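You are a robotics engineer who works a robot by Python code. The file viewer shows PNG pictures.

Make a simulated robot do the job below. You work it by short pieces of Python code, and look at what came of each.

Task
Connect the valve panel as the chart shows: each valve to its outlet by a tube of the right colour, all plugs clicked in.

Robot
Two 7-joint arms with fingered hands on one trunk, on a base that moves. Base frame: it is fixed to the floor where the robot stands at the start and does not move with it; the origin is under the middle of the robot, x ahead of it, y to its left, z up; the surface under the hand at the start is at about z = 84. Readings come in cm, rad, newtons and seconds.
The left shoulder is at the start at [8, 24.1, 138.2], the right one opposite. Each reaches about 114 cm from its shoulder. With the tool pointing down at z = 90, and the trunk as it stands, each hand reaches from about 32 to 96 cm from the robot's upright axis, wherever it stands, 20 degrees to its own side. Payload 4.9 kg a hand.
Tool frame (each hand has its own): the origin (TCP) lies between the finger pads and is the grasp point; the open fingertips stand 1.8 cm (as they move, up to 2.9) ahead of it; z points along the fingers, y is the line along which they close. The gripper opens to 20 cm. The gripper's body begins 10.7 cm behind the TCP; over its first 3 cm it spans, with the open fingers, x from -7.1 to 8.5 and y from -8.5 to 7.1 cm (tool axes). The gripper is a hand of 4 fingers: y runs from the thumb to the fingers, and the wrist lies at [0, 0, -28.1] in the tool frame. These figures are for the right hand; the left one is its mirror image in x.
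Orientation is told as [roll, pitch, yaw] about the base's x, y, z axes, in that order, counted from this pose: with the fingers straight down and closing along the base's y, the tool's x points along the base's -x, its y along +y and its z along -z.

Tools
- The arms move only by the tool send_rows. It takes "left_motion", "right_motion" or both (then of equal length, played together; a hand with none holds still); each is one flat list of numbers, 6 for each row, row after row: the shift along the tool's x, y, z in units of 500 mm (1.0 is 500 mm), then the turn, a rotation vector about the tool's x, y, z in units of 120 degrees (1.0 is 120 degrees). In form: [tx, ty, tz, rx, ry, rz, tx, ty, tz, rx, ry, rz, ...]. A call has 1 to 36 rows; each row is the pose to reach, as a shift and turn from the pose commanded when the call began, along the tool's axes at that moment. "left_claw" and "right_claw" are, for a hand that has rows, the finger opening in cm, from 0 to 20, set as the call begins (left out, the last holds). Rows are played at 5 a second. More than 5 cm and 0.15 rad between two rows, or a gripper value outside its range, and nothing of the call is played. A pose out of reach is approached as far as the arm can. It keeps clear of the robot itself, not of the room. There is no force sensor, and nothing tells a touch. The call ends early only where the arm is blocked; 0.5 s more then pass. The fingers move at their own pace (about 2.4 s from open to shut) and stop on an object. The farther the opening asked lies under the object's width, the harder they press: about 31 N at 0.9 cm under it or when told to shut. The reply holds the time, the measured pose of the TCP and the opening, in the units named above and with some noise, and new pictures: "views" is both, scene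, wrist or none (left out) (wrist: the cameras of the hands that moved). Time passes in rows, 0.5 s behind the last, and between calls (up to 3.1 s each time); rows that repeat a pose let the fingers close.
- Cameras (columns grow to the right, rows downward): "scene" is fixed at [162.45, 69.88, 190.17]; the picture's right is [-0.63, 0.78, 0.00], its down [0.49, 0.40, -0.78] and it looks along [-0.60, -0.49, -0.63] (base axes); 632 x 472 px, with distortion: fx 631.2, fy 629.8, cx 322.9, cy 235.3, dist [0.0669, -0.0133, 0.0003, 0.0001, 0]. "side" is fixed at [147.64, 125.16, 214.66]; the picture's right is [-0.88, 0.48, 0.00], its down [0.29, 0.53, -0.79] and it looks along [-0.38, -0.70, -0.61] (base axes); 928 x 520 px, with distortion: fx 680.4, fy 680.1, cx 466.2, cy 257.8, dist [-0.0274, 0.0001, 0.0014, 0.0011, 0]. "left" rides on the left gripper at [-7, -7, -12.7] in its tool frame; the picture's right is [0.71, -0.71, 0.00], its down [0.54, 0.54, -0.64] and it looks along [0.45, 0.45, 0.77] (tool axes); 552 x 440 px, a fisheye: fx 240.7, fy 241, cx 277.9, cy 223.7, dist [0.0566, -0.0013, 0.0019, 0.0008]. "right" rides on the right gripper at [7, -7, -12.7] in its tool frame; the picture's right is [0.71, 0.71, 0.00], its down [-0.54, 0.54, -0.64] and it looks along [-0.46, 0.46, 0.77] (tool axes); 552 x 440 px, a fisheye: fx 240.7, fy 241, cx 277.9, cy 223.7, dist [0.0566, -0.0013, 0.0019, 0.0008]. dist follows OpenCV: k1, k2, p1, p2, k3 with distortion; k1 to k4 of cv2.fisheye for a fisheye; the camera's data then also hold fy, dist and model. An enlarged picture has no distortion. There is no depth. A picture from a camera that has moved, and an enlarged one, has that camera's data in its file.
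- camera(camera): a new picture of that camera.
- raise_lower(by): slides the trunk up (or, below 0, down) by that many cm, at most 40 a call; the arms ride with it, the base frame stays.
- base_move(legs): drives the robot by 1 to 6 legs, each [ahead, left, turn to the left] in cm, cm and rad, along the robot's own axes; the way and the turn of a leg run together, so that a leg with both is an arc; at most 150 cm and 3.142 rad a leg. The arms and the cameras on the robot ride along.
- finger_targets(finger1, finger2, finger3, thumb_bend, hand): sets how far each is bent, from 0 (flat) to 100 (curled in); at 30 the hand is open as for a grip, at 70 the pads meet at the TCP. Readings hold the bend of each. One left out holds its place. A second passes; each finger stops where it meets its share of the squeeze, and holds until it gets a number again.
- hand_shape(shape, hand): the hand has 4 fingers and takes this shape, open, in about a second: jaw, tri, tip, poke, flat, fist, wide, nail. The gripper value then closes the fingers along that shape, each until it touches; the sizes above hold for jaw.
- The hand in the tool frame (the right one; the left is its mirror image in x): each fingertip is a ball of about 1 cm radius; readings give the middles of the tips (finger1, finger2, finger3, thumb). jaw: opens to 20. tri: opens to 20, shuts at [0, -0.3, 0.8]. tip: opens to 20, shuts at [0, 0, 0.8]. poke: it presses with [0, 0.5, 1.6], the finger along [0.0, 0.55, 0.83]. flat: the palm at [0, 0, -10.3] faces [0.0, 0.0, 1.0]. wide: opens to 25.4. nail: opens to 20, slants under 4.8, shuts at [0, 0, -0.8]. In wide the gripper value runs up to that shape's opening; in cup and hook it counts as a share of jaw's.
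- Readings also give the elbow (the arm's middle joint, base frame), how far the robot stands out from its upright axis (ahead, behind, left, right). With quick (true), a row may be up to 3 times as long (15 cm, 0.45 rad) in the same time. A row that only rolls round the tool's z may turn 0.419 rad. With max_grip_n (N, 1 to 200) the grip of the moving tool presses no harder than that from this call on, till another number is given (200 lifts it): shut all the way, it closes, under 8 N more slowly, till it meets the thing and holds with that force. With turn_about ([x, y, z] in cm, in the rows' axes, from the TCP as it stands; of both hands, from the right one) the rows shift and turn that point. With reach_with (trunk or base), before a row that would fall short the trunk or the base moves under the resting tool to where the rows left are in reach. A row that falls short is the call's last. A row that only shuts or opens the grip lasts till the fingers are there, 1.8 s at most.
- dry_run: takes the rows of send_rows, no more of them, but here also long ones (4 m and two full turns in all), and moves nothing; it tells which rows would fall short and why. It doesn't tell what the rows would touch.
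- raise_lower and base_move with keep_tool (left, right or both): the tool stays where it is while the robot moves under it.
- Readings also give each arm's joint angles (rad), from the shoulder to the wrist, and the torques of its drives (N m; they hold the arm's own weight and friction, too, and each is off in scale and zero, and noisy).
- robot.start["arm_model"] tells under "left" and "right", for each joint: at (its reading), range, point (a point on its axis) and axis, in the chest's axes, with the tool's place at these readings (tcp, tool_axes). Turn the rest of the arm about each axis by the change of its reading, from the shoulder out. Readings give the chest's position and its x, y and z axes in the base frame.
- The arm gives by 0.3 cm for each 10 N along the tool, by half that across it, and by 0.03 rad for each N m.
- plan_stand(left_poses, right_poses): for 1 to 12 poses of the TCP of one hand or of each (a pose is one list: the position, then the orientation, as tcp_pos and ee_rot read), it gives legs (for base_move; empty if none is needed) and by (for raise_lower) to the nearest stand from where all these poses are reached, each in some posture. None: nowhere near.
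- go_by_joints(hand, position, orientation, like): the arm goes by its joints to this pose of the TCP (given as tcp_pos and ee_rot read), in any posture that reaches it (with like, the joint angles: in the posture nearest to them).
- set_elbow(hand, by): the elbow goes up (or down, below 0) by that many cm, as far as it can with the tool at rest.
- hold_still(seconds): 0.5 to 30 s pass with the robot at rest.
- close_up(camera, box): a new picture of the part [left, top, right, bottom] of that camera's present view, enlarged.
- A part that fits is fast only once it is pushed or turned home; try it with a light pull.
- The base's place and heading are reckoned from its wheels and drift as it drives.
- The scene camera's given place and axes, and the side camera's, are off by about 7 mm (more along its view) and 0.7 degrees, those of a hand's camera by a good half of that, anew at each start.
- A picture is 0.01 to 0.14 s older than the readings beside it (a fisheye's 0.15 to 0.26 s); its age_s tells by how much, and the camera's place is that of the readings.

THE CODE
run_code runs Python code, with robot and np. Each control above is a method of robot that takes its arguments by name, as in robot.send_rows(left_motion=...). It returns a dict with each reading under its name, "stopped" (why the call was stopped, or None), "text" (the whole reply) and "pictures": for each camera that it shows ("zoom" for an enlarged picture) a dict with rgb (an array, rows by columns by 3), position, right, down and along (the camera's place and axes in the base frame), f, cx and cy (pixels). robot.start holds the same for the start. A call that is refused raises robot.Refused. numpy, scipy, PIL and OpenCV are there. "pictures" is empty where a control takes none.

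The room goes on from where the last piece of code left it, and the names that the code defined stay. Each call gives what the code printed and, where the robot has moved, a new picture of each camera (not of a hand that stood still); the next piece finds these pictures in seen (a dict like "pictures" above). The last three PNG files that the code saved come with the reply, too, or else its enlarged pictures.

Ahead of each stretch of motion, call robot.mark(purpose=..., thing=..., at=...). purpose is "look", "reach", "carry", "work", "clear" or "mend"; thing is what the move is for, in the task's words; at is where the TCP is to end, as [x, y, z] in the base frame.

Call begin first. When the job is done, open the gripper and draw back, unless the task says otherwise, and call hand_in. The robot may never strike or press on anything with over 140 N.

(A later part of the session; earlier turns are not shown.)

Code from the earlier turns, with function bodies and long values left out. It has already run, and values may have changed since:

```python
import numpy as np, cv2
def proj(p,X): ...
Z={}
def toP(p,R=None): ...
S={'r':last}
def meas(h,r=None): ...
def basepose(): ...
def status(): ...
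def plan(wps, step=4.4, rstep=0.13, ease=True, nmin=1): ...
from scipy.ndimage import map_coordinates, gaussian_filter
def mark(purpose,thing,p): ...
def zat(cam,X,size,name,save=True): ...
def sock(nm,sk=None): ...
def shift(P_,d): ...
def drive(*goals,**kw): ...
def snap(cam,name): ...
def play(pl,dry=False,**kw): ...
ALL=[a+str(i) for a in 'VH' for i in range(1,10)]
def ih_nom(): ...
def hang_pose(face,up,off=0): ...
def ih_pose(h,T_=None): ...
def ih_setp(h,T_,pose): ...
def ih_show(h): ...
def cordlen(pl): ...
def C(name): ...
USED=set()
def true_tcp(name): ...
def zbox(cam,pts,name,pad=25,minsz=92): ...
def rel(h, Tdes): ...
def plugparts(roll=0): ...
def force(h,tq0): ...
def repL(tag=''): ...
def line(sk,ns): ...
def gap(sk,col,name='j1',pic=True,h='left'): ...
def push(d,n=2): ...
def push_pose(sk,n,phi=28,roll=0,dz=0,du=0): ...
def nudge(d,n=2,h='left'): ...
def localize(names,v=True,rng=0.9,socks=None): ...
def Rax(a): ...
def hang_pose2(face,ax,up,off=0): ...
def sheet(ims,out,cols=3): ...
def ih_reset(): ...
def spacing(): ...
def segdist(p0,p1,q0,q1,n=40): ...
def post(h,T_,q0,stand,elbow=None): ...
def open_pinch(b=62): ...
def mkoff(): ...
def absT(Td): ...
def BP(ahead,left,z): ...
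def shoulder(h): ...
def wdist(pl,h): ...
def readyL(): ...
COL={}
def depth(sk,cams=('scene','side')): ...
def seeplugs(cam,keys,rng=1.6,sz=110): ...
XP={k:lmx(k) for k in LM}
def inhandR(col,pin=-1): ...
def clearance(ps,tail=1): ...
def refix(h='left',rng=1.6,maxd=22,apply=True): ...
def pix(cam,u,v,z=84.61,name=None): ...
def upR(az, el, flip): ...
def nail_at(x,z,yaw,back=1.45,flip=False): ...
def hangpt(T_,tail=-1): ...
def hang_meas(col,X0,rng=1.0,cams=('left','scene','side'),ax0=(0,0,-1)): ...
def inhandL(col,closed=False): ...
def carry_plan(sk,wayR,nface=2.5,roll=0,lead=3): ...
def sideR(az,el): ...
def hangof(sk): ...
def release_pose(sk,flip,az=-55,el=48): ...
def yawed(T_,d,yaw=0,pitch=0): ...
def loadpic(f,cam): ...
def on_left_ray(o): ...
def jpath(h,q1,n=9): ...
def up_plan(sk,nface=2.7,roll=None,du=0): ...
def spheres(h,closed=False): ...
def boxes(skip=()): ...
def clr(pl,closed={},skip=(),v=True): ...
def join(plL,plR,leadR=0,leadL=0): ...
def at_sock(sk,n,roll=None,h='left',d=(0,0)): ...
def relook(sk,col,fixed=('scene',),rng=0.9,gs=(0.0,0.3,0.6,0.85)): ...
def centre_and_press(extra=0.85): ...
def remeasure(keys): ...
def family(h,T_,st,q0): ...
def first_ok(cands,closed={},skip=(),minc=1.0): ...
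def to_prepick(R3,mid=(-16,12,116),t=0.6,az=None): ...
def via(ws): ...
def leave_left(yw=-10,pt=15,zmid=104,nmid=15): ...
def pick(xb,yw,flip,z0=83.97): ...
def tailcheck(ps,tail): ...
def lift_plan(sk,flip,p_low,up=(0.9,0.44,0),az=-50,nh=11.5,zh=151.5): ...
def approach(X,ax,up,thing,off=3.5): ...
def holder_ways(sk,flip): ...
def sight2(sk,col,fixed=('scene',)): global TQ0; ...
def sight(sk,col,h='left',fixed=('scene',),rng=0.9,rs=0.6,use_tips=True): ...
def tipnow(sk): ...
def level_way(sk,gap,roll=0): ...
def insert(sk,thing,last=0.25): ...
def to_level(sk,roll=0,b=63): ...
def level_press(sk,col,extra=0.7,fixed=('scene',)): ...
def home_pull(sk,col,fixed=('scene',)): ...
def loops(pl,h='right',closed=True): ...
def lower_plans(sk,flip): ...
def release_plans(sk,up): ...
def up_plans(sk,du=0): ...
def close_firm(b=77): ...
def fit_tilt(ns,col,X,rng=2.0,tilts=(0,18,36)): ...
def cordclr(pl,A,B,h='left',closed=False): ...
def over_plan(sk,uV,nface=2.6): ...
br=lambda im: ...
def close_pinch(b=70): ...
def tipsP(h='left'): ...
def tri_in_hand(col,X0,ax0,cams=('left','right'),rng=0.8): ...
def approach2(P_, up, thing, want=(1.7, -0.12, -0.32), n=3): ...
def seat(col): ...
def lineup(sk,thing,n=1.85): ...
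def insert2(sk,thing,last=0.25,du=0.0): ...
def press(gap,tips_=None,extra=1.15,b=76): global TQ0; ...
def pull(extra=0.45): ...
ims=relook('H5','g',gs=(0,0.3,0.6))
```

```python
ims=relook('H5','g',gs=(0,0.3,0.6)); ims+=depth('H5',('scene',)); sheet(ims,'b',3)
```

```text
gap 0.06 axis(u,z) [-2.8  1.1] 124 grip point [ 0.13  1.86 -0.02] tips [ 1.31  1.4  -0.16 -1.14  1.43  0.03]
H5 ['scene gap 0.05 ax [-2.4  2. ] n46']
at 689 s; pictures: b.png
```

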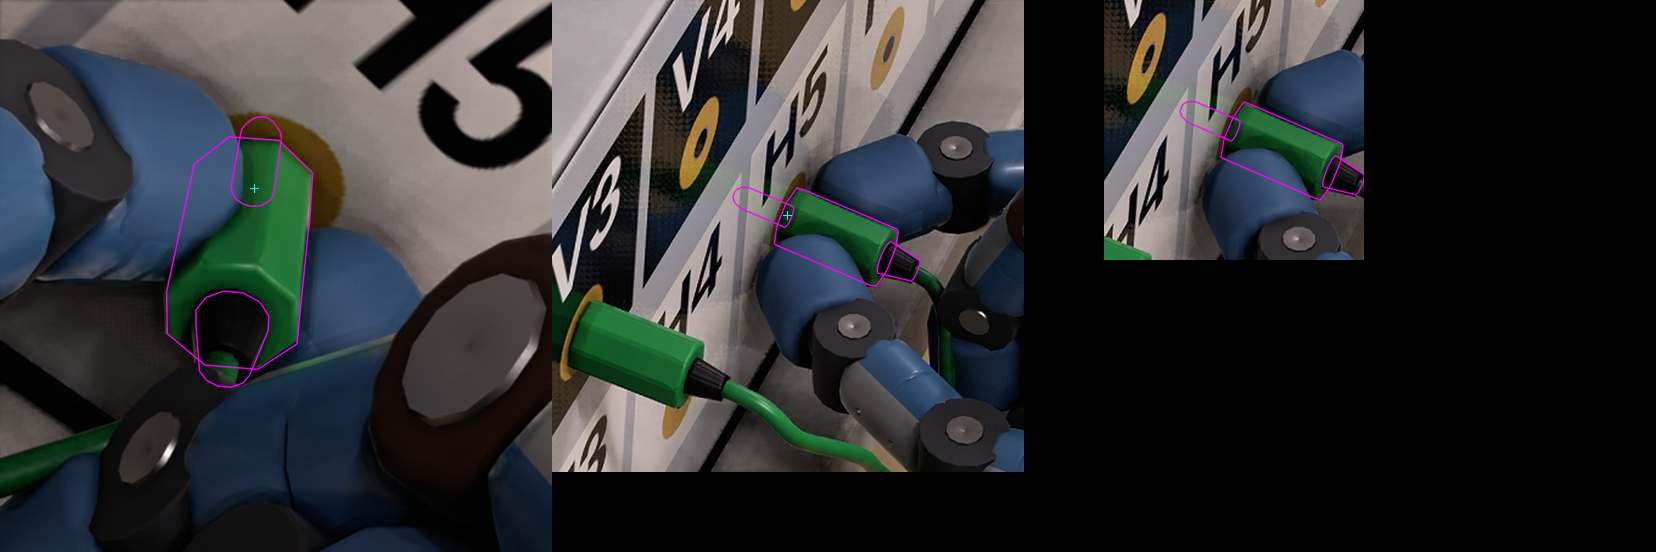

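```python
USED.add('H5')
def spheresL(t):
    L=[((4,0,-13),3.3),((-4,0,-13),3.3),((0,4,-13),3.3),((0,-4,-13),3.3),((0,0,-20),4),((-7,-7,-12.7),2),((0,2.7,-3.4),1.2),((0,5.5,-5),1.4),((0,5.7,-10),1.6),((0,-4.5,-5),1.4),((0,-5.1,-7.5),1.3),((0,-5.7,-10),1.6),((0,-1,-3.3),1.2)]
    for s in (1,-1): L+=[((s*t,0,0.9),1.1),((s*(t+2),0,-1.2),1.3),((s*(t+2.7),0,-2.9),1.2),((s*(t+3.3),0,-4.5),1.4),((s*(t+9.3)/2,0,-7.3),1.2),((s*6,0,-10),1.6)]
    return np.array([l[0] for l in L],float),np.array([l[1] for l in L])
def clrL(T_,t,skip=(),extra=()):
    Sx,Sr=spheresL(t); W=Sx@T_[1].T+T_[0]; res=[]
    B={k:v for k,v in boxes().items() if k not in ALL}
    for k,(lo,hi) in B.items():
        d=np.linalg.norm(np.maximum(0,np.maximum(np.array(lo)-W,W-np.array(hi))),axis=1)-Sr; j=np.argmin(d); res.append((round(d[j],1),k,tuple(Sx[j].round(1))))
    for k in set(USED)|set(extra):
        if k in skip: continue
        P_=sock(k)+np.array([[0,n,0] for n in (0.5,1.2,1.9,2.5,3.3,4.2)]); r_=np.array([.8,.8,.8,.7,.4,.2])
        d=(np.linalg.norm(W[:,None]-P_[None],axis=2)-r_).min(1)-Sr; j=np.argmin(d); res.append((round(d[j],1),k,tuple(Sx[j].round(1))))
    res.sort(); return ' | '.join('%s %.1f %s'%(k,d,[float(x) for x in s]) for d,k,s in res[:3])
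for roll in (20,30,40,50,60,70,80):
    print(roll,'closed',clrL(push_pose('H7',2.3,51,roll),1.5)); print('   open  ',clrL(push_pose('H7',2.5,51,roll),2.45))
for ph,roll in ((30,20),(30,35),(30,60),(15,10),(15,30),(3,0),(3,15)): print(ph,roll,clrL(push_pose('H7',2.7,ph,roll),2.45))
```

```text
20 closed V7 0.8 [0.0, -4.5, -5.0] | panel 1.1 [0.0, -4.5, -5.0] | table 3.6 [-1.5, 0.0, 0.9]
   open   V7 0.9 [0.0, -4.5, -5.0] | panel 1.3 [0.0, -4.5, -5.0] | table 3.3 [-2.4, 0.0, 0.9]
30 closed panel 1.1 [0.0, -4.5, -5.0] | V7 1.9 [4.8, 0.0, -4.5] | table 3.4 [-1.5, 0.0, 0.9]
   open   panel 1.3 [0.0, -4.5, -5.0] | V7 2.1 [0.0, -4.5, -5.0] | table 2.9 [-2.4, 0.0, 0.9]
40 closed panel 1.1 [0.0, -4.5, -5.0] | V7 1.2 [4.8, 0.0, -4.5] | table 3.0 [-3.5, 0.0, -1.2]
   open   V7 1.3 [5.8, 0.0, -4.5] | panel 1.3 [0.0, -4.5, -5.0] | table 2.4 [-4.4, 0.0, -1.2]
50 closed V7 1.0 [4.8, 0.0, -4.5] | panel 1.1 [0.0, -4.5, -5.0] | table 2.3 [-3.5, 0.0, -1.2]
   open   V7 0.6 [5.8, 0.0, -4.5] | panel 1.3 [0.0, -4.5, -5.0] | table 1.7 [-4.4, 0.0, -1.2]
60 closed panel 1.1 [0.0, -4.5, -5.0] | V7 1.4 [4.8, 0.0, -4.5] | table 1.8 [-3.5, 0.0, -1.2]
   open   V7 0.7 [5.8, 0.0, -4.5] | table 1.0 [-4.4, 0.0, -1.2] | panel 1.3 [0.0, -4.5, -5.0]
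70 closed panel 1.1 [0.0, -4.5, -5.0] | table 1.3 [-3.5, 0.0, -1.2] | H5 1.9 [-7.0, -7.0, -12.7]
   open   table 0.5 [-4.4, 0.0, -1.2] | panel 1.3 [0.0, -4.5, -5.0] | V7 1.5 [5.8, 0.0, -4.5]
80 closed H5 0.5 [0.0, -5.7, -10.0] | table 0.6 [-7.0, -7.0, -12.7] | panel 1.1 [0.0, -4.5, -5.0]
   open   table 0.1 [-4.4, 0.0, -1.2] | H5 0.6 [0.0, -5.7, -10.0] | panel 1.3 [0.0, -4.5, -5.0]
30 20 panel 1.6 [2.4, 0.0, 0.9] | V7 1.8 [0.0, -4.5, -5.0] | table 3.3 [-2.4, 0.0, 0.9]
30 35 panel 1.6 [2.4, 0.0, 0.9] | table 2.5 [-4.4, 0.0, -1.2] | V7 3.5 [0.0, -4.5, -5.0]
30 60 table 1.1 [-4.4, 0.0, -1.2] | panel 1.6 [2.4, 0.0, 0.9] | V7 2.3 [5.8, 0.0, -4.5]
15 10 panel 1.6 [2.4, 0.0, 0.9] | V7 2.6 [0.0, -4.5, -5.0] | table 3.7 [-2.4, 0.0, 0.9]
15 30 panel 1.6 [2.4, 0.0, 0.9] | table 2.6 [-4.4, 0.0, -1.2] | V7 3.8 [0.0, -4.5, -5.0]
3 0 panel 1.6 [2.4, 0.0, 0.9] | table 3.8 [0.0, 2.7, -3.4] | V7 4.0 [0.0, -4.5, -5.0]
3 15 panel 1.6 [2.4, 0.0, 0.9] | table 3.2 [-4.4, 0.0, -1.2] | V7 4.2 [0.0, -4.5, -5.0]
at 689 s; pictures: none, as the robot has not moved
```

```python
print({k:np.round(v,2) for k,v in XP.items()})
x=XP['rL']; stand=np.array([12,58.]); dB=np.r_[stand-basepose()[:2],0]
for yw in (np.degrees(x[3]),np.degrees(x[3])-8,np.degrees(x[3])+8):
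    T_=nail_at(x,84,yw,flip=True); print(yw); clr({'right':[T_]})
```

```text
{'b1L': array([ 13.44, -48.48,  84.61,   0.02,   0.  ,   0.  ]), 'g2R': array([-37.91, -40.01,  84.61,  -3.12,   0.  ,  -0.  ]), 'y2L': array([ 28.13, -24.8 ,  84.61,   0.33,  -0.  ,   0.  ]), 'y2R': array([-22.02, -43.49,  84.61,  -2.84,   0.  ,   0.  ]), 'g1L': array([ 20.78, -46.21,  84.61,   0.  ,   0.  ,   0.  ]), 'y1L': array([ 27.96, -37.69,  84.61,   0.09,   0.  ,   0.  ]), 'b2R': array([-35.32, -35.3 ,  84.61,  -3.13,   0.  ,   0.  ]), 'y1R': array([-22.28, -32.79,  84.61,  -2.69,   0.  ,   0.  ]), 'rR': array([-41.55, -14.46,  84.61,   3.03,   0.  ,   0.  ]), 'b3R': array([-24.55, -13.9 ,  84.61,  -3.13,   0.  ,   0.  ]), 'g3L': array([ 20.23, -23.89,  84.61,   0.08,   0.  ,   0.  ]), 'rL': array([ 11.67, -20.88,  84.61,  -0.11,   0.  ,   0.  ]), 'b2L': array([ 18.26, -35.01,  84.61,   0.01,   0.  ,   0.  ]), 'b3L': array([ 29.07, -13.59,  84.61,   0.02,   0.  ,   0.  ]), 'g1R': array([-32.8 , -46.66,  84.61,  -3.13,   0.  ,   0.  ]), 'b1R': array([-40.19, -49.45,  84.61,  -3.12,   0.  ,   0.  ]), 'g2L': array([ 15.75, -39.7 ,  84.61,   0.01,   0.  ,   0.  ]), 'g3R': array([-33.26, -28.27,  84.61,  -3.06,  -0.  ,  -0.  ]), 'bA': array([ 15.61, -34.14,  84.64,   1.06,  -0.08,  -0.03]), 'bB': array([  0.69, -33.26,  84.72,   0.75,  -0.02,   0.08])}
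-6.071943550949605
right panel -0.5 (row 0, at [  7.   -7.  -12.7]); table -0.0 (row 0, at [ 0.   2.3 -0.8]); blocks 4.9 (row 0, at [  7.   -7.  -12.7])
-14.071943550949605
right panel -1.4 (row 0, at [-12.1   0.   -5. ]); table -0.0 (row 0, at [ 0.   2.3 -0.8]); blocks 6.1 (row 0, at [ -4.   0. -13.])
1.9280564490503949
right panel -1.4 (row 0, at [12.1  0.  -5. ]); table -0.0 (row 0, at [ 0.   2.3 -0.8]); blocks 6.3 (row 0, at [  4.   0. -13.])
at 689 s; pictures: none, as the robot has not moved
```

```python
for d in (0,-8,8):
    T_=nail_at(x,84,x[3]+np.radians(d),flip=True); clr({'right':[T_]})
YW=x[3]
for st in ([12,58,-90,138],[12,54,-90,138],[20,56,-90,138]):
    print(st,family('right',nail_at(x,84,YW,flip=True),st,S['r']['right_joint angles']))
R3=shift(nail_at(x,118,YW,flip=True),-dB); print(R3[0])
pl=first_ok([join(leave_left(),via(W)) for W in ([((-17,9,122),upR(-12,42,True))],[((-18,10,120),upR(-8,38,True))])],skip=('H5',),minc=-0.3)
if pl: print(wdist(pl,'left').min(),wdist(pl,'right').min()); loops(pl,'right',False)
```

```text
right table -0.0 (row 0, at [ 0.   2.3 -0.8]); panel 1.6 (row 0, at [  7.   -7.  -12.7]); blocks 6.0 (row 0, at [  7.   -7.  -12.7])
right table -0.0 (row 0, at [ 0.   2.3 -0.8]); panel 2.3 (row 0, at [ 0.  -6.3 -4.6]); blocks 6.2 (row 0, at [  0.  -4. -13.])
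right table -0.0 (row 0, at [ 0.   2.3 -0.8]); panel 0.6 (row 0, at [  7.   -7.  -12.7]); blocks 5.5 (row 0, at [  7.   -7.  -12.7])
[12, 58, -90, 138] e0 q1 -0.3 q3 -0.1 q6 -1.8 z108 | e0 q1 0.0 q3 -0.7 q6 -1.7 z110 | e0 q1 0.2 q3 -1.3 q6 -1.5 z117 | e0 q1 0.2 q3 -1.9 q6 -1.2 z127
[12, 54, -90, 138] e0 q1 -0.2 q3 -0.3 q6 -1.8 z105 | e0 q1 0.1 q3 -0.8 q6 -1.8 z107 | e0 q1 0.3 q3 -1.3 q6 -1.6 z115 | e0 q1 0.3 q3 -1.9 q6 -1.2 z127
[20, 56, -90, 138] e0 q1 0.1 q3 -0.5 q6 -1.8 z106 | e0 q1 0.2 q3 -0.8 q6 -1.8 z108 | e0 q1 0.4 q3 -1.4 q6 -1.5 z116 | e0 q1 0.4 q3 -1.9 q6 -1.2 z128
[ -1.93  -8.42 118.  ]
rows 26 every row is in reach
left panel 2.3 (row 0, at [-4.   0.   0.9]); table 4.0 (row 0, at [4.  0.  0.9]); H3 4.5 (row 0, at [-6.   0.  -1.2])
right blocks 8.0 (row 9, at [-14.6   0.   -1. ]); panel 10.8 (row 8, at [-14.6   0.   -1. ]); H9 15.6 (row 0, at [ 0.   4.5 -2.4])
hands 20.3 (row 21)
candidate 0
42.0 47.0
right to tubes [(6.4, 'V7', 0), (20.7, 'V3', 13), (22.1, 'V1', 13)]
at 689 s; pictures: scene, side
```

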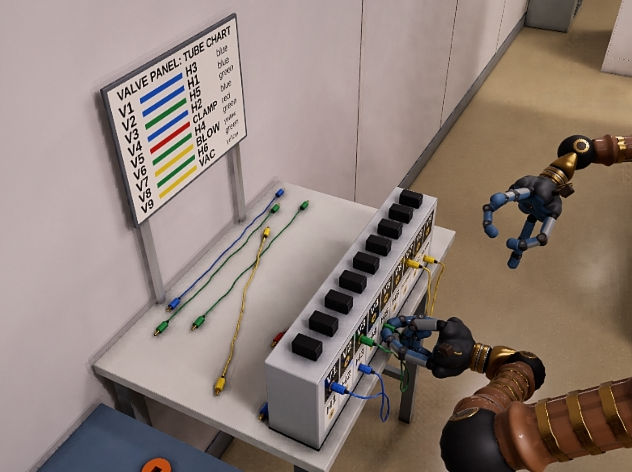

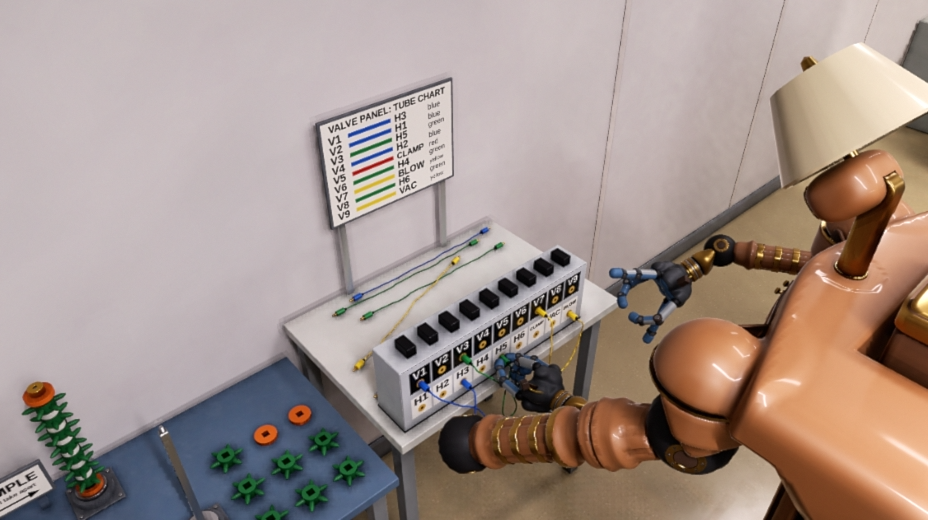

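```python
mark('clear','green tube',pl['left'][-1][0]); open_pinch(62); play(pl); status()
```

```text
bend [62.0, 100.0, 62.0, 92.0] spacing 6.06
t 697.8 base [-0.16 70.33] -90.0 chest z 138.09
left tcp [ 29.64  11.15 120.95] err [-0.16 -0.13 -0.05] [ 0.22  0.09 -0.22] elbow [ 61.18  56.06 162.  ] q [ 1.49  2.17 -1.94  2.25  0.02  0.31  1.63] bend [62.0, 100.0, 62.0, 92.0]
right tcp [ -1.91  -8.5  118.12] err [ 0.02 -0.08  0.12] [-0.04  0.12  0.06] elbow [-32.53  20.3  150.6 ] q [ 0.28  1.87 -1.81  1.26  1.93 -1.44  1.03] bend [0.0, 70.0, 0.0, 59.0]
at 698 s; pictures: scene, right, left, side
```

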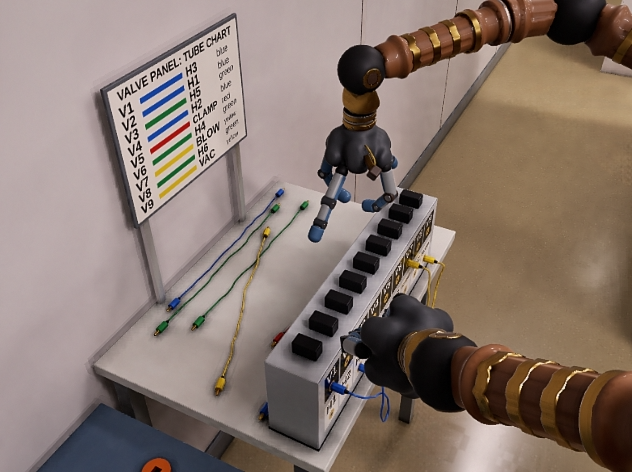

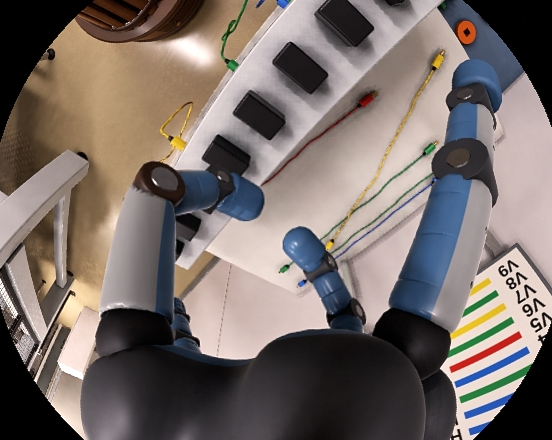

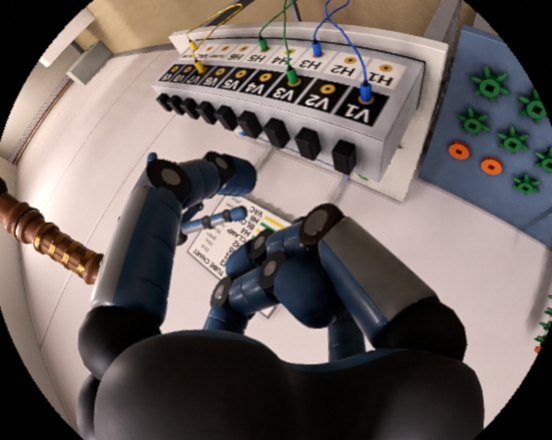

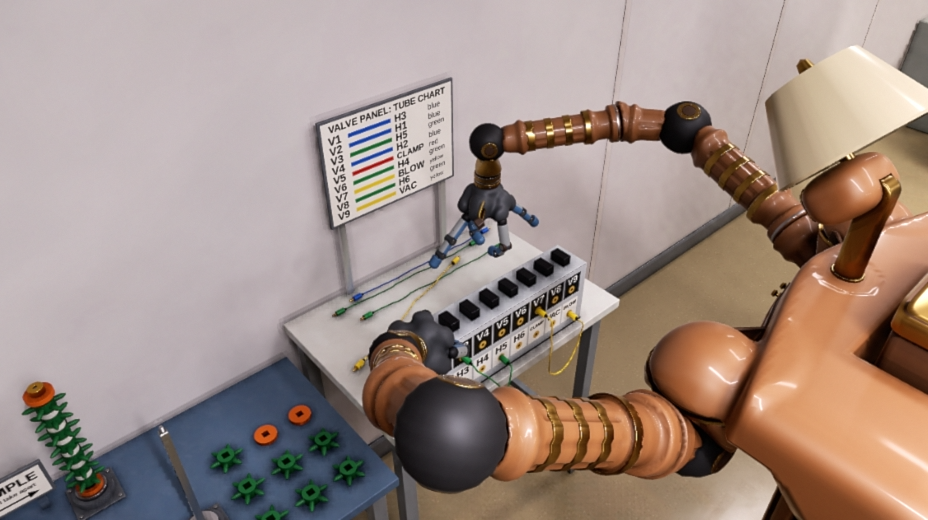

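```python
depth('H5',('side',))
pts=[[-28,4,98],[-10,4,98],[-20,10,66],[-28,10,75]]
for c in ('scene','side','left','right'):
    try: zbox(c,[np.array(p,float) for p in pts],'c'+c)
    except Exception as e: print(c,e)
sheet([Z['c'+c]['rgb'] for c in ('scene','side','left','right')],'a',2)
```

```text
H5 ['side gap 0.07 ax [-1.9  0.6] n55']
at 698 s; pictures: a.png
```

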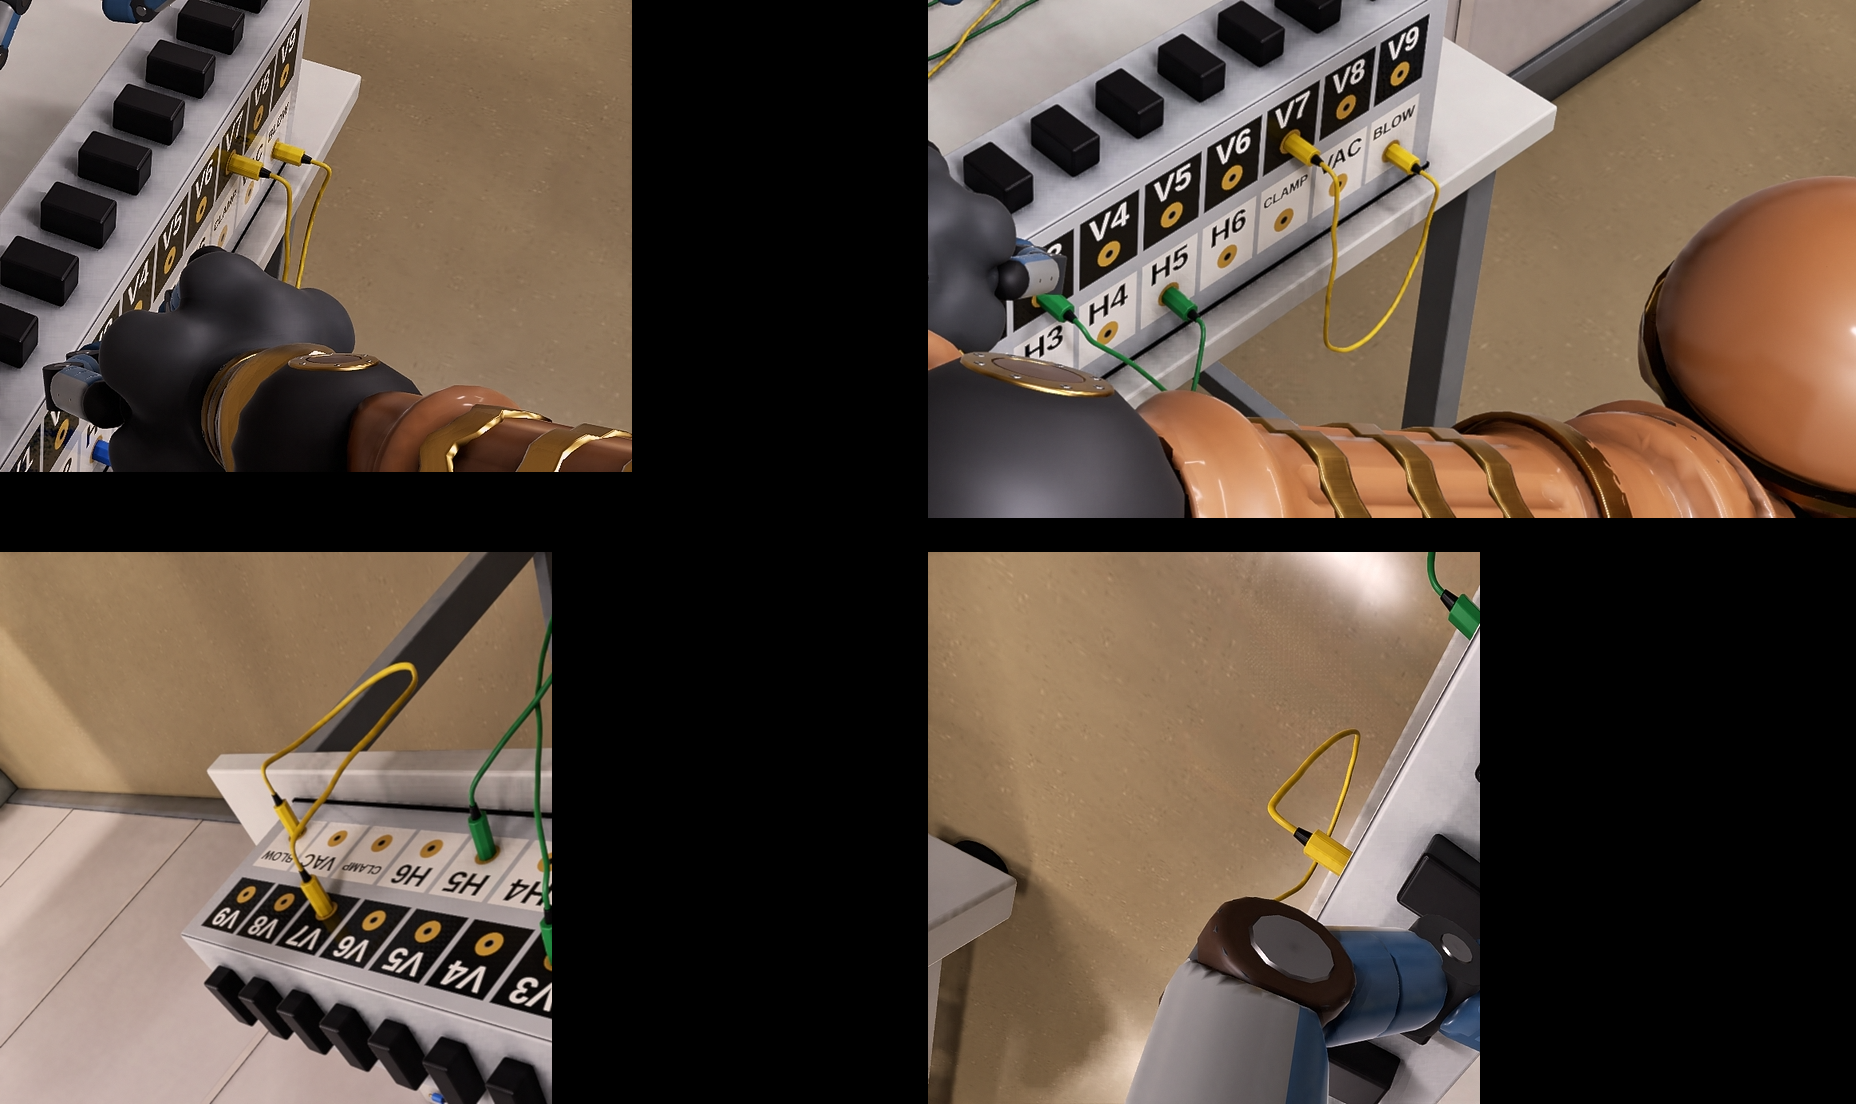

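```python
from scipy.ndimage import distance_transform_edt, gaussian_filter1d
from scipy.sparse import coo_matrix
from scipy.sparse.csgraph import dijkstra
def cmask(rgb,col):
    hsv=cv2.cvtColor(np.ascontiguousarray(rgb),cv2.COLOR_RGB2HSV).astype(float); h=hsv[...,0]*2; s=hsv[...,1]/255; v=hsv[...,2]
    return {'y':(h>36)&(h<62)&(s>0.62)&(v>70),'g':(h>95)&(h<165)&(s>0.4)&(v>25),'b':(h>205)&(h<245)&(s>0.68)&(v>50),'r':((h<9)|(h>338))&(s>0.62)&(v>40)}[col]
CORD={}
def trace(a,b,names,col=None,st=0.5,pad=7,zlo=64,nhi=18):
    col=col or COL[a]; A=sock(a)+[0,3.7,0]; B=sock(b)+[0,3.7,0] if isinstance(b,str) else np.array(b,float)
    us=np.arange(min(A[0],B[0])-pad,max(A[0],B[0])+pad,st); ns_=np.arange(3.2,nhi,st); zs=np.arange(zlo,100,st)
    G=np.stack(np.meshgrid(us,ns_,zs,indexing='ij'),-1); sh=G.shape[:3]; P_=G.reshape(-1,3); D=[]
    for n in names:
        c=C(n); dt=distance_transform_edt(~cmask(c['rgb'],col)); u=proj(c,P_); H,Wd=dt.shape
        ins=(u[:,0]>=0)&(u[:,0]<Wd-1)&(u[:,1]>=0)&(u[:,1]<H-1)&((P_-c['position'])@c['along']>2)
        d=np.full(len(P_),1.0); d[ins]=map_coordinates(dt,[u[ins,1],u[ins,0]],order=1)*np.linalg.norm(P_[ins]-c['position'],axis=1)/c['f']; D.append(np.minimum(np.maximum(d-0.15,0),1.0))
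    D=np.sort(np.array(D),0); w=[30,30,6,2,1,1][:len(D)]; cost=1+sum(wi*d for wi,d in zip(w,D)); idx=np.arange(len(P_)).reshape(sh); r_,c_,v_=[],[],[]
    for o in [(i,j,k) for i in(-1,0,1) for j in(-1,0,1) for k in(-1,0,1) if (i,j,k)>(0,0,0)]:
        s1=tuple(slice(max(0,-d),s-max(0,d)) for d,s in zip(o,sh)); s2=tuple(slice(max(0,d),s-max(0,-d)) for d,s in zip(o,sh))
        i1=idx[s1].ravel(); i2=idx[s2].ravel(); r_.append(i1); c_.append(i2); v_.append((cost[i1]+cost[i2])*np.linalg.norm(o))
    M=coo_matrix((np.concatenate(v_),(np.concatenate(r_),np.concatenate(c_))),shape=(len(P_),)*2).tocsr()
    ia,ib=[np.argmin(np.linalg.norm(P_-q,axis=1)) for q in (A,B)]; _,pre=dijkstra(M,directed=False,indices=ia,return_predecessors=True); path=[ib]
    while path[-1]!=ia: path.append(pre[path[-1]])
    Q=gaussian_filter1d(P_[path[::-1]],1.5,axis=0,mode='nearest'); L=np.linalg.norm(np.diff(Q,axis=0),axis=1).sum(); CORD[a]=Q
    print(a,'len %.1f'%L,'bad %.2f'%(D[1][path]>0.3).mean(),'\n',Q[np.linspace(0,len(Q)-1,14).astype(int)].round(1).tolist()); return Q
def cordpics(pts=None):
    pts=pts or [[-30,2,100],[30,2,100],[-28,12,66],[28,12,66]]; ns=[]
    for c in ('scene','side'): zbox(c,[np.array(p,float) for p in pts],'c'+c,pad=8); ns.append('c'+c)
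    for c in ('left','right'): snap(c,'c'+c); ns.append('c'+c)
    return ns
def drawc(n,keys=None):
    c=C(n); im=c['rgb'].copy()
    for k,Q in CORD.items():
        if keys is None or k in keys:
            for u in proj(c,Q[::3]): cv2.circle(im,(int(round(u[0])),int(round(u[1]))),1,(255,0,255),-1)
    return im
old=[]
for c in ('left','right','side'): Z['o'+c]=Z['c'+c]; Z['o'+c]['name']='o'+c; old.append('o'+c)
trace('V7','H9',old+['cscene'])
ns=cordpics(); trace('V3','H5',ns); trace('V1','H3',ns)
sheet([drawc(n) for n in ns],'a',2)
```

```text
V7 len 15.7 bad 0.00 
 [[-12.8, 4.0, 97.2], [-13.4, 4.4, 96.5], [-14.2, 4.6, 95.6], [-15.1, 4.2, 94.8], [-16.1, 3.7, 94.1], [-17.1, 3.4, 93.3], [-18.1, 3.2, 92.6], [-19.1, 3.2, 92.2], [-20.1, 3.4, 92.3], [-21.1, 3.4, 92.2], [-22.1, 3.3, 91.7], [-23.1, 3.2, 91.1], [-24.1, 3.3, 90.4], [-25.3, 3.6, 89.3]]
V3 len 18.2 bad 0.35 
 [[12.8, 4.0, 97.2], [12.3, 4.7, 96.5], [11.6, 5.6, 95.5], [10.8, 6.0, 94.5], [9.5, 5.8, 93.4], [8.5, 5.5, 93.6], [7.5, 5.3, 94.2], [6.0, 5.2, 94.5], [5.0, 5.2, 94.2], [4.0, 5.1, 93.5], [2.5, 4.5, 92.0], [1.5, 3.8, 91.0], [0.6, 3.3, 90.0], [0.0, 3.5, 89.1]]
V1 len 17.7 bad 0.68 
 [[25.5, 4.0, 97.2], [24.8, 4.7, 96.5], [23.8, 5.6, 95.5], [22.9, 6.0, 94.5], [21.9, 5.4, 93.0], [21.4, 4.7, 92.0], [20.9, 4.0, 91.0], [19.8, 3.3, 89.6], [18.8, 3.2, 89.1], [17.8, 3.2, 89.0], [16.3, 3.2, 89.0], [15.3, 3.2, 89.0], [14.3, 3.2, 89.0], [13.1, 3.5, 89.0]]
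at 698 s; pictures: a.png
```

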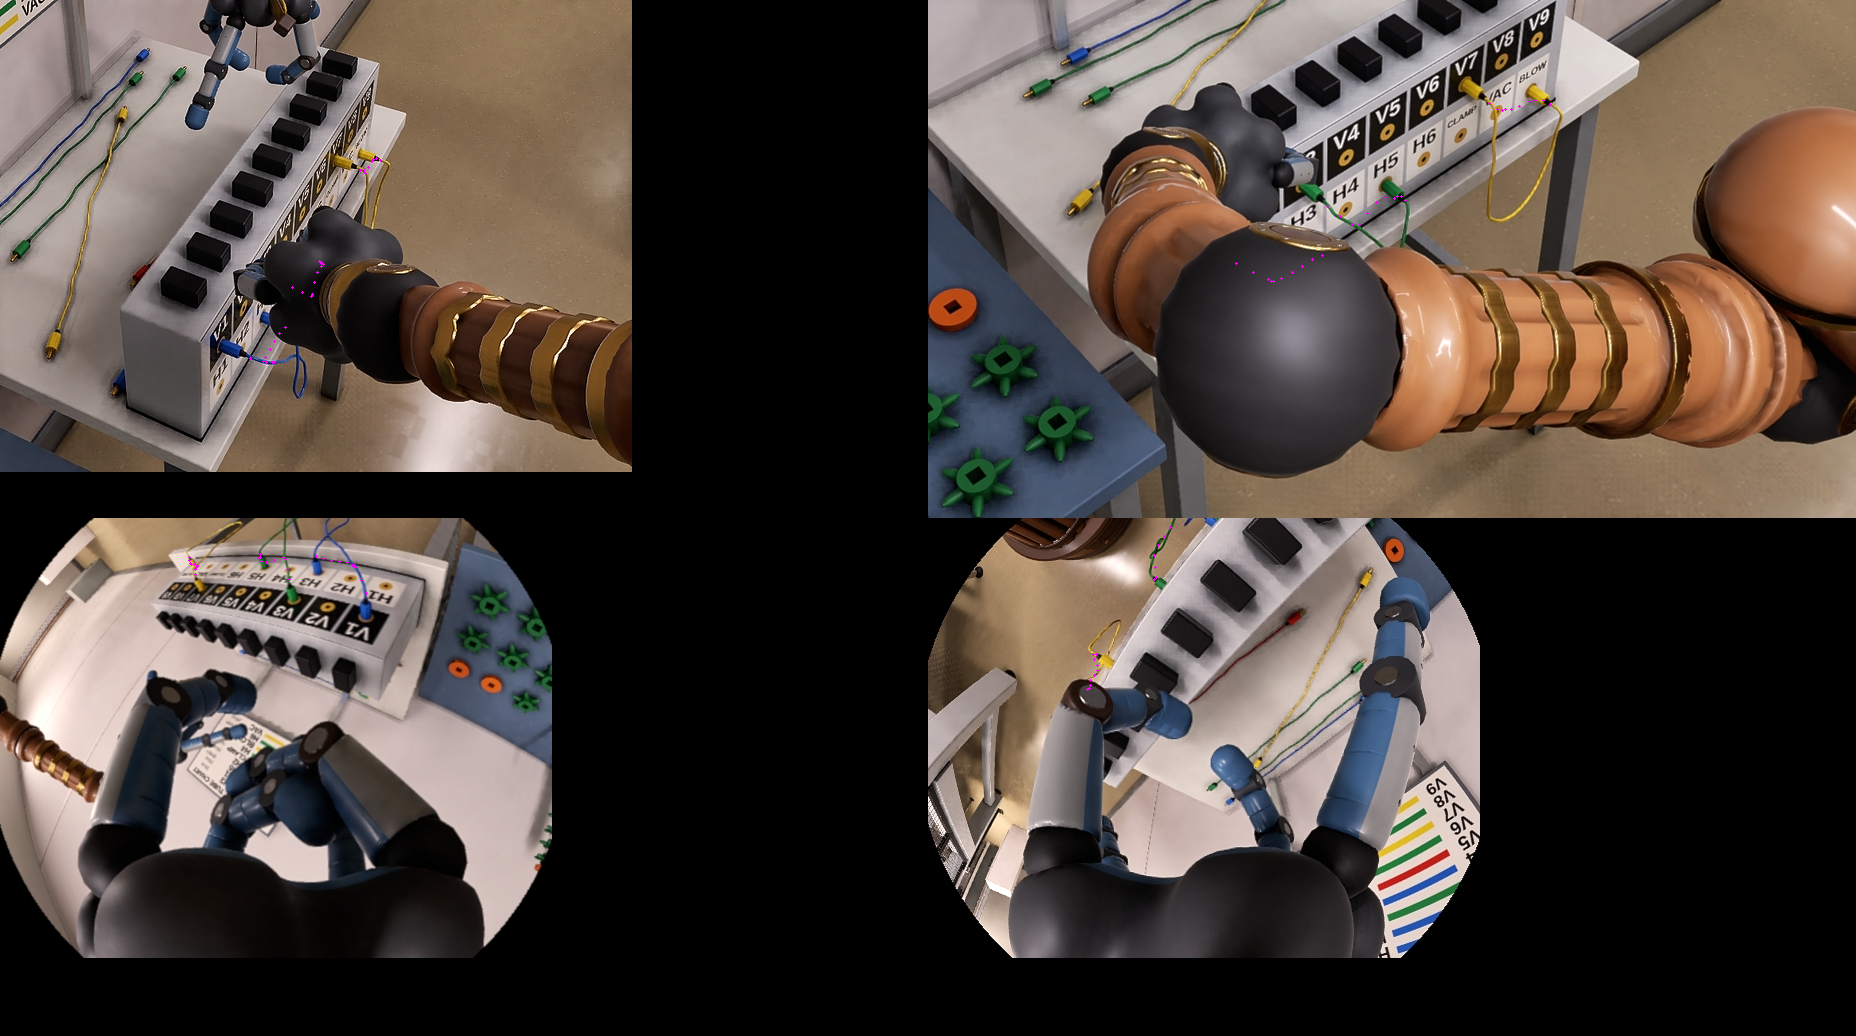

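```python
def trace(a,b,names,col=None,st=0.5,pad=7,zlo=64,nhi=18,zb=75):
    col=col or COL[a]; A=sock(a)+[0,3.7,0]; B=sock(b)+[0,3.7,0]
    us=np.arange(min(A[0],B[0])-pad,max(A[0],B[0])+pad,st); ns_=np.arange(3.2,nhi,st); zs=np.arange(zlo,100,st)
    G=np.stack(np.meshgrid(us,ns_,zs,indexing='ij'),-1); sh=G.shape[:3]; P_=G.reshape(-1,3); D=[]
    for n in names:
        c=C(n); dt=distance_transform_edt(~cmask(c['rgb'],col)); u=proj(c,P_); H,Wd=dt.shape
        ins=(u[:,0]>=0)&(u[:,0]<Wd-1)&(u[:,1]>=0)&(u[:,1]<H-1)&((P_-c['position'])@c['along']>2)
        d=np.full(len(P_),1.0); d[ins]=map_coordinates(dt,[u[ins,1],u[ins,0]],order=1)*np.linalg.norm(P_[ins]-c['position'],axis=1)/c['f']; D.append(np.minimum(np.maximum(d-0.15,0),1.0))
    D=np.sort(np.array(D),0); w=[30,30,8,3,1,1][:len(D)]; cost0=1+sum(wi*d for wi,d in zip(w,D))+np.maximum(0,5.2-P_[:,1])*8*(np.minimum(np.linalg.norm(P_-A,axis=1),np.linalg.norm(P_-B,axis=1))>2.5); idx=np.arange(len(P_)).reshape(sh); r_,c_,l_=[],[],[]
    for o in [(i,j,k) for i in(-1,0,1) for j in(-1,0,1) for k in(-1,0,1) if (i,j,k)>(0,0,0)]:
        s1=tuple(slice(max(0,-d),s-max(0,d)) for d,s in zip(o,sh)); s2=tuple(slice(max(0,d),s-max(0,-d)) for d,s in zip(o,sh))
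        r_.append(idx[s1].ravel()); c_.append(idx[s2].ravel()); l_.append(np.full(r_[-1].shape,np.linalg.norm(o)))
    r_,c_,l_=map(np.concatenate,(r_,c_,l_)); ia,ib=[np.argmin(np.linalg.norm(P_-q,axis=1)) for q in (A,B)]
    def run(cost,i): return dijkstra(coo_matrix(((cost[r_]+cost[c_])*l_,(r_,c_)),shape=(len(P_),)*2).tocsr(),directed=False,indices=i,return_predecessors=True)
    def back(pre,j,i):
        p=[j]
        while p[-1]!=i: p.append(pre[p[-1]])
        return p
    dA,pA=run(cost0,ia); dB_,pB=run(cost0,ib); sc=dA+dB_+(P_[:,2]-zb)*90; sc[P_[:,2]>zb]=1e9; iv=np.argmin(sc)
    p2=back(pB,iv,ib); from scipy.spatial import cKDTree
    near=(cKDTree(P_[p2]).query(P_)[0]<1.3)&(np.linalg.norm(P_-P_[iv],axis=1)>2.5); dA,pA=run(cost0+near*15,ia); path=back(pA,iv,ia)[::-1]+p2[1:]
    Q=gaussian_filter1d(P_[path],1.5,axis=0,mode='nearest'); L=np.linalg.norm(np.diff(Q,axis=0),axis=1).sum(); CORD[a]=Q
    print(a,'len %.1f'%L,'bad %.2f'%(D[1][path]>0.3).mean(),'\n',Q[np.linspace(0,len(Q)-1,14).astype(int)].round(1).tolist()); return Q
trace('V7','H9',old+['cscene']); trace('V3','H5',ns); trace('V1','H3',ns)
sheet([drawc(n) for n in ['cscene','oside','oleft','cright']],'a',2)
```

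```text
V7 len 43.4 bad 0.00 
 [[-12.6, 4.0, 97.5], [-12.3, 5.5, 95.5], [-12.1, 5.7, 92.5], [-12.1, 6.2, 89.0], [-12.1, 6.2, 86.0], [-12.1, 6.2, 83.0], [-13.0, 5.7, 79.5], [-15.6, 5.7, 77.0], [-18.8, 5.3, 75.2], [-21.0, 5.2, 77.0], [-22.7, 5.2, 80.0], [-25.0, 4.7, 83.5], [-25.6, 5.0, 86.5], [-25.6, 4.0, 89.0]]
V3 len 41.0 bad 0.63 
 [[12.8, 4.0, 97.2], [11.2, 5.9, 95.0], [8.9, 5.9, 92.0], [7.1, 6.2, 89.0], [5.7, 6.7, 86.0], [5.5, 7.6, 83.5], [5.0, 8.2, 80.5], [4.2, 8.2, 77.5], [3.0, 8.2, 75.7], [3.0, 8.2, 78.0], [3.9, 7.3, 81.0], [3.0, 6.7, 84.0], [2.2, 5.9, 87.0], [0.3, 4.0, 89.0]]
V1 len 43.4 bad 0.44 
 [[25.5, 4.0, 97.2], [23.3, 5.9, 95.0], [21.2, 5.0, 92.0], [18.3, 6.3, 90.2], [15.4, 6.8, 87.5], [13.2, 5.5, 84.5], [11.8, 5.8, 81.5], [11.8, 6.7, 79.0], [12.3, 6.7, 76.1], [12.2, 6.7, 77.0], [11.8, 6.4, 80.0], [12.3, 5.4, 83.0], [13.7, 5.7, 86.0], [13.0, 4.0, 88.7]]
at 698 s; pictures: a.png
```

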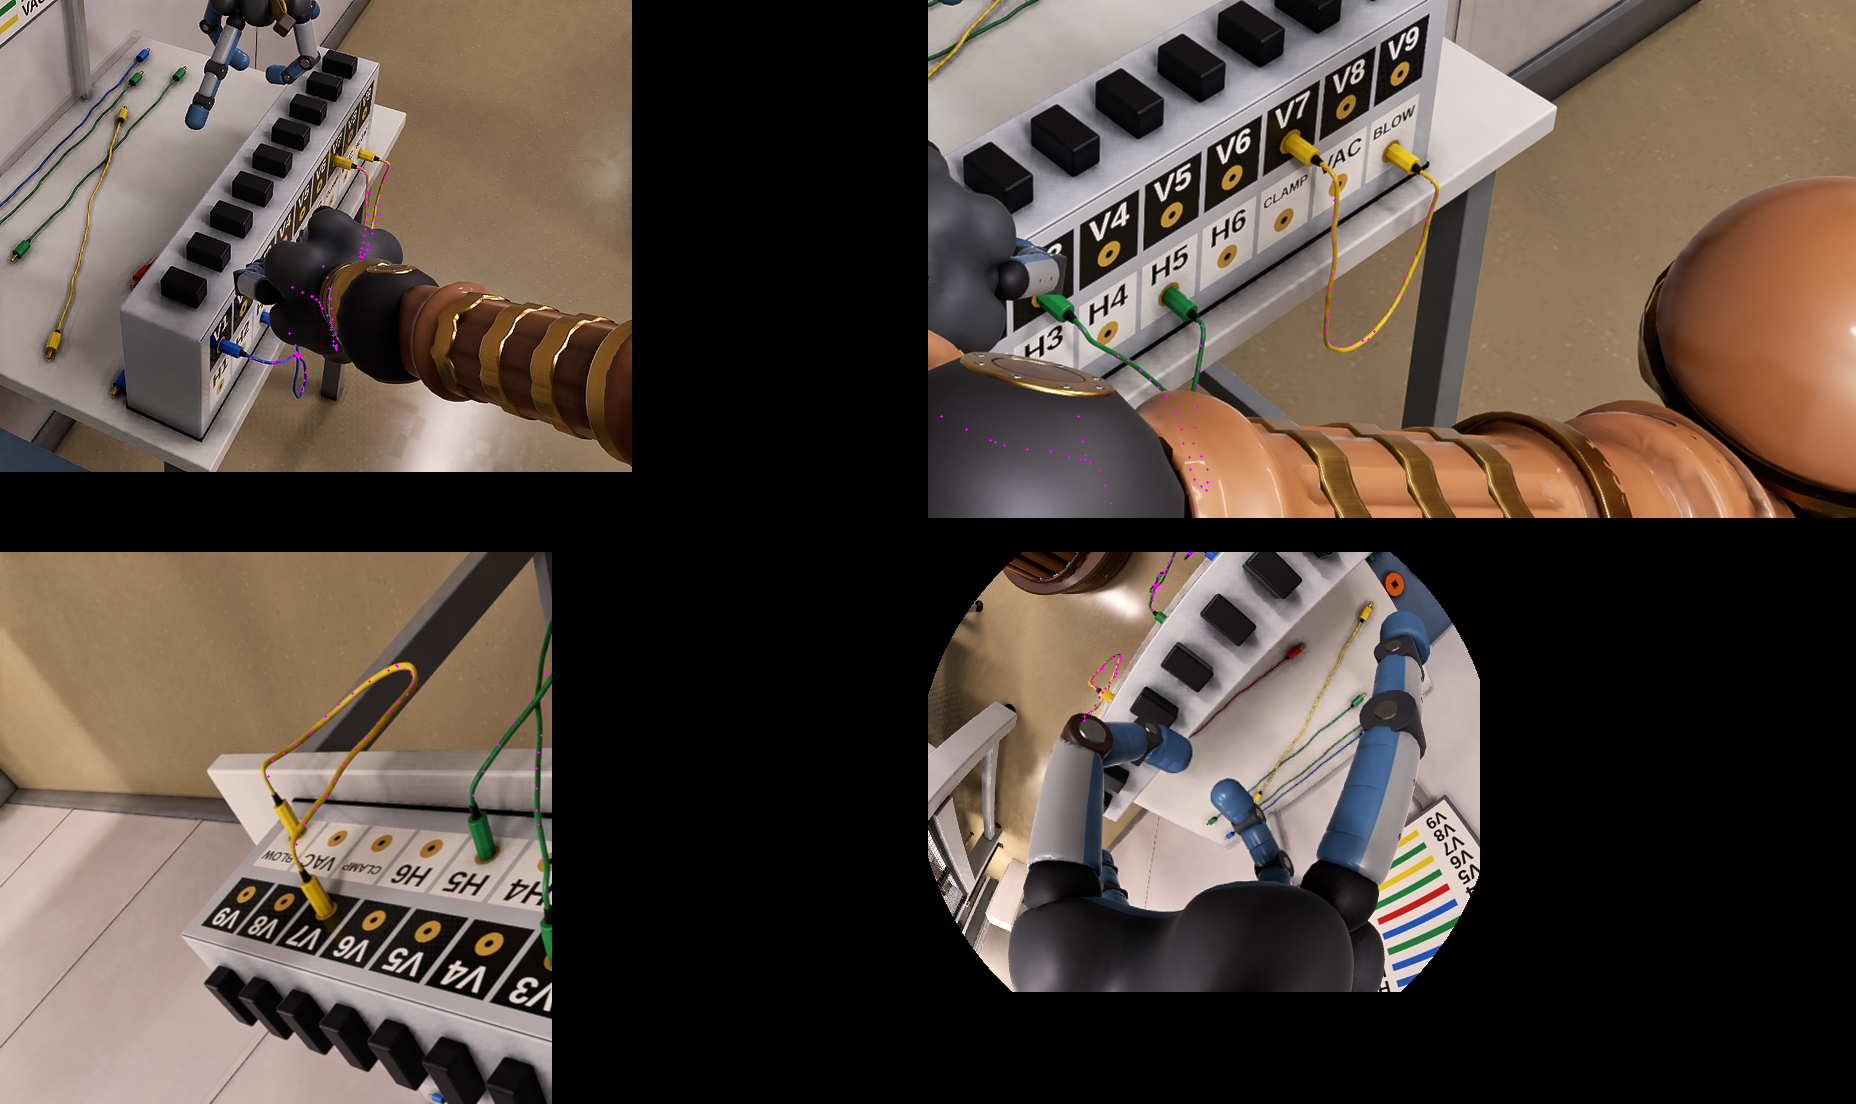

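```python
def forearm(h='right',T_=None):
    p,R=toP(*meas(h)) if T_ is None else T_; w=p-28.1*R[:,2]; e=toP(np.array(S['r'][h+'_elbow'],float),np.eye(3))[0]; P_=np.linspace(w,e,30); o=[]
    for k in ('panel','blocks','chart'):
        lo,hi=boxes()[k]; o.append('%s %.1f'%(k,np.linalg.norm(np.maximum(0,np.maximum(np.array(lo)-P_,P_-np.array(hi))),axis=1).min()))
    print('forearm axis to',o,'elbow',e)
x=XP['rL']; mark('reach','red tube',nail_at(x,84,YW,flip=True)[0]); drive([12,58,np.radians(-90)]); status()
pl=first_ok([plan({'right':[nail_at(x,100,YW,flip=True),nail_at(x,90.5,YW,flip=True)]})])
if pl: play(pl); status(); forearm(); forearm(T_=nail_at(x,84,YW,flip=True))
```

```text
t 700.7 base [11.37 58.08] -89.6 chest z 138.18
left tcp [ 41.97  -1.01 120.98] err [0. 0. 0.] [0. 0. 0.] elbow [ 74.36  44.95 160.52] q [ 1.51  2.12 -1.9   2.26 -0.17  0.3   1.8 ] bend [62.0, 100.0, 62.0, 93.0]
right tcp [ 10.4 -20.8 118. ] err [0. 0. 0.] [0. 0. 0.] elbow [-20.29   7.74 150.2 ] q [ 0.29  1.87 -1.81  1.26  1.93 -1.44  1.03] bend [0.0, 70.0, 0.0, 59.0]
rows 8 every row is in reach
right panel 1.6 (row 7, at [  7.   -7.  -12.7]); blocks 3.0 (row 6, at [  7.   -7.  -12.7]); table 6.5 (row 7, at [ 0.   2.3 -0.8])
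candidate 0
t 703.4 base [11.35 58.11] -89.6 chest z 138.32
left tcp [ 41.72  -0.95 120.85] err [-0.24  0.05 -0.13] [-0.05 -0.03  0.  ] elbow [ 74.32  44.94 160.54] q [ 1.51  2.12 -1.9   2.26 -0.17  0.3   1.8 ] bend [62.0, 100.0, 62.0, 93.0]
right tcp [ 10.29 -20.68  90.39] err [ 0.06  0.04 -0.11] [-0.07 -0.11 -0.11] elbow [-17.93   6.03 134.87] q [ 0.22  1.53 -2.01  1.17  1.71 -1.15  1.04] bend [0.0, 70.0, 0.0, 59.0]
forearm axis to ['panel 17.7', 'blocks 15.2', 'chart 28.6'] elbow [-17.93   6.03 134.87]
forearm axis to ['panel 12.8', 'blocks 10.8', 'chart 28.6'] elbow [-17.93   6.03 134.87]
at 703 s; pictures: scene, right, left, side
```

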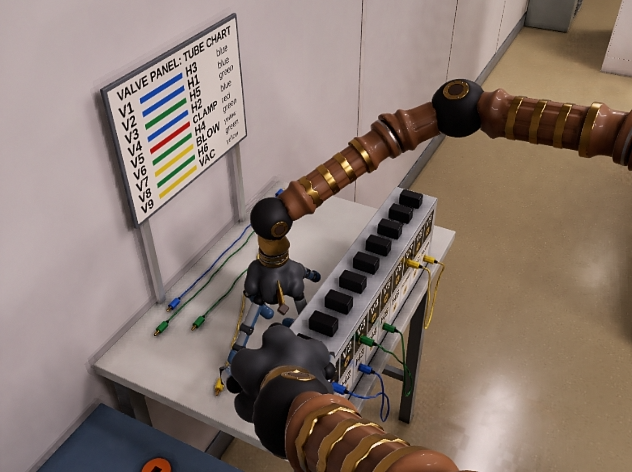

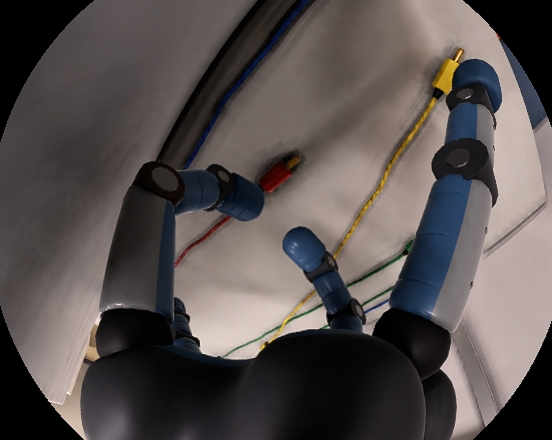

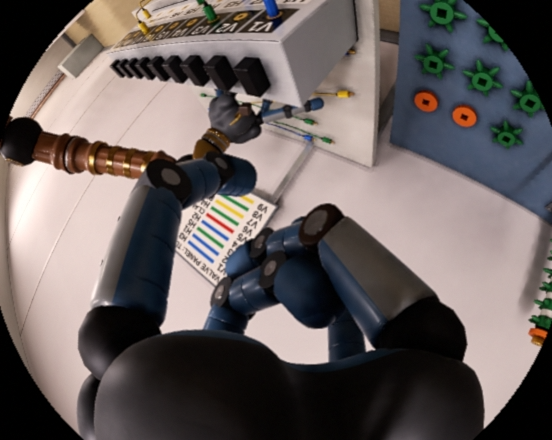

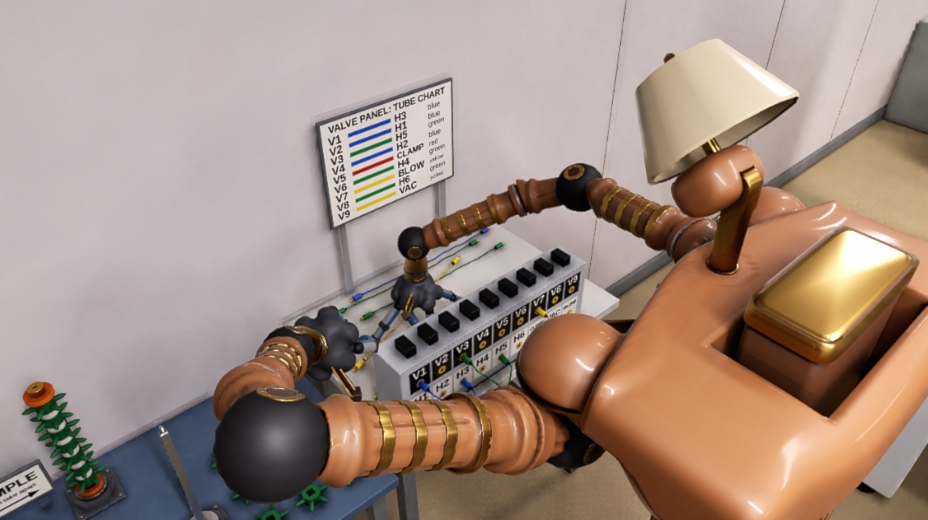

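```python
o=seeplugs('right',['rL']); snap('right','r0'); zat('side',toP(*meas('right'))[0]+[-5,10,18],220,'a2',0); sheet([Z['r0']['rgb'],Z['a2']['rgb']],'b',2)
```

```text
rL ['prL'] r [ 11.58 -20.95  84.61] yaw -7.2 pitch 0.0 roll -0 ['139/140']
   d [-0.1  -0.07]
at 703 s; pictures: a.png, b.png
```

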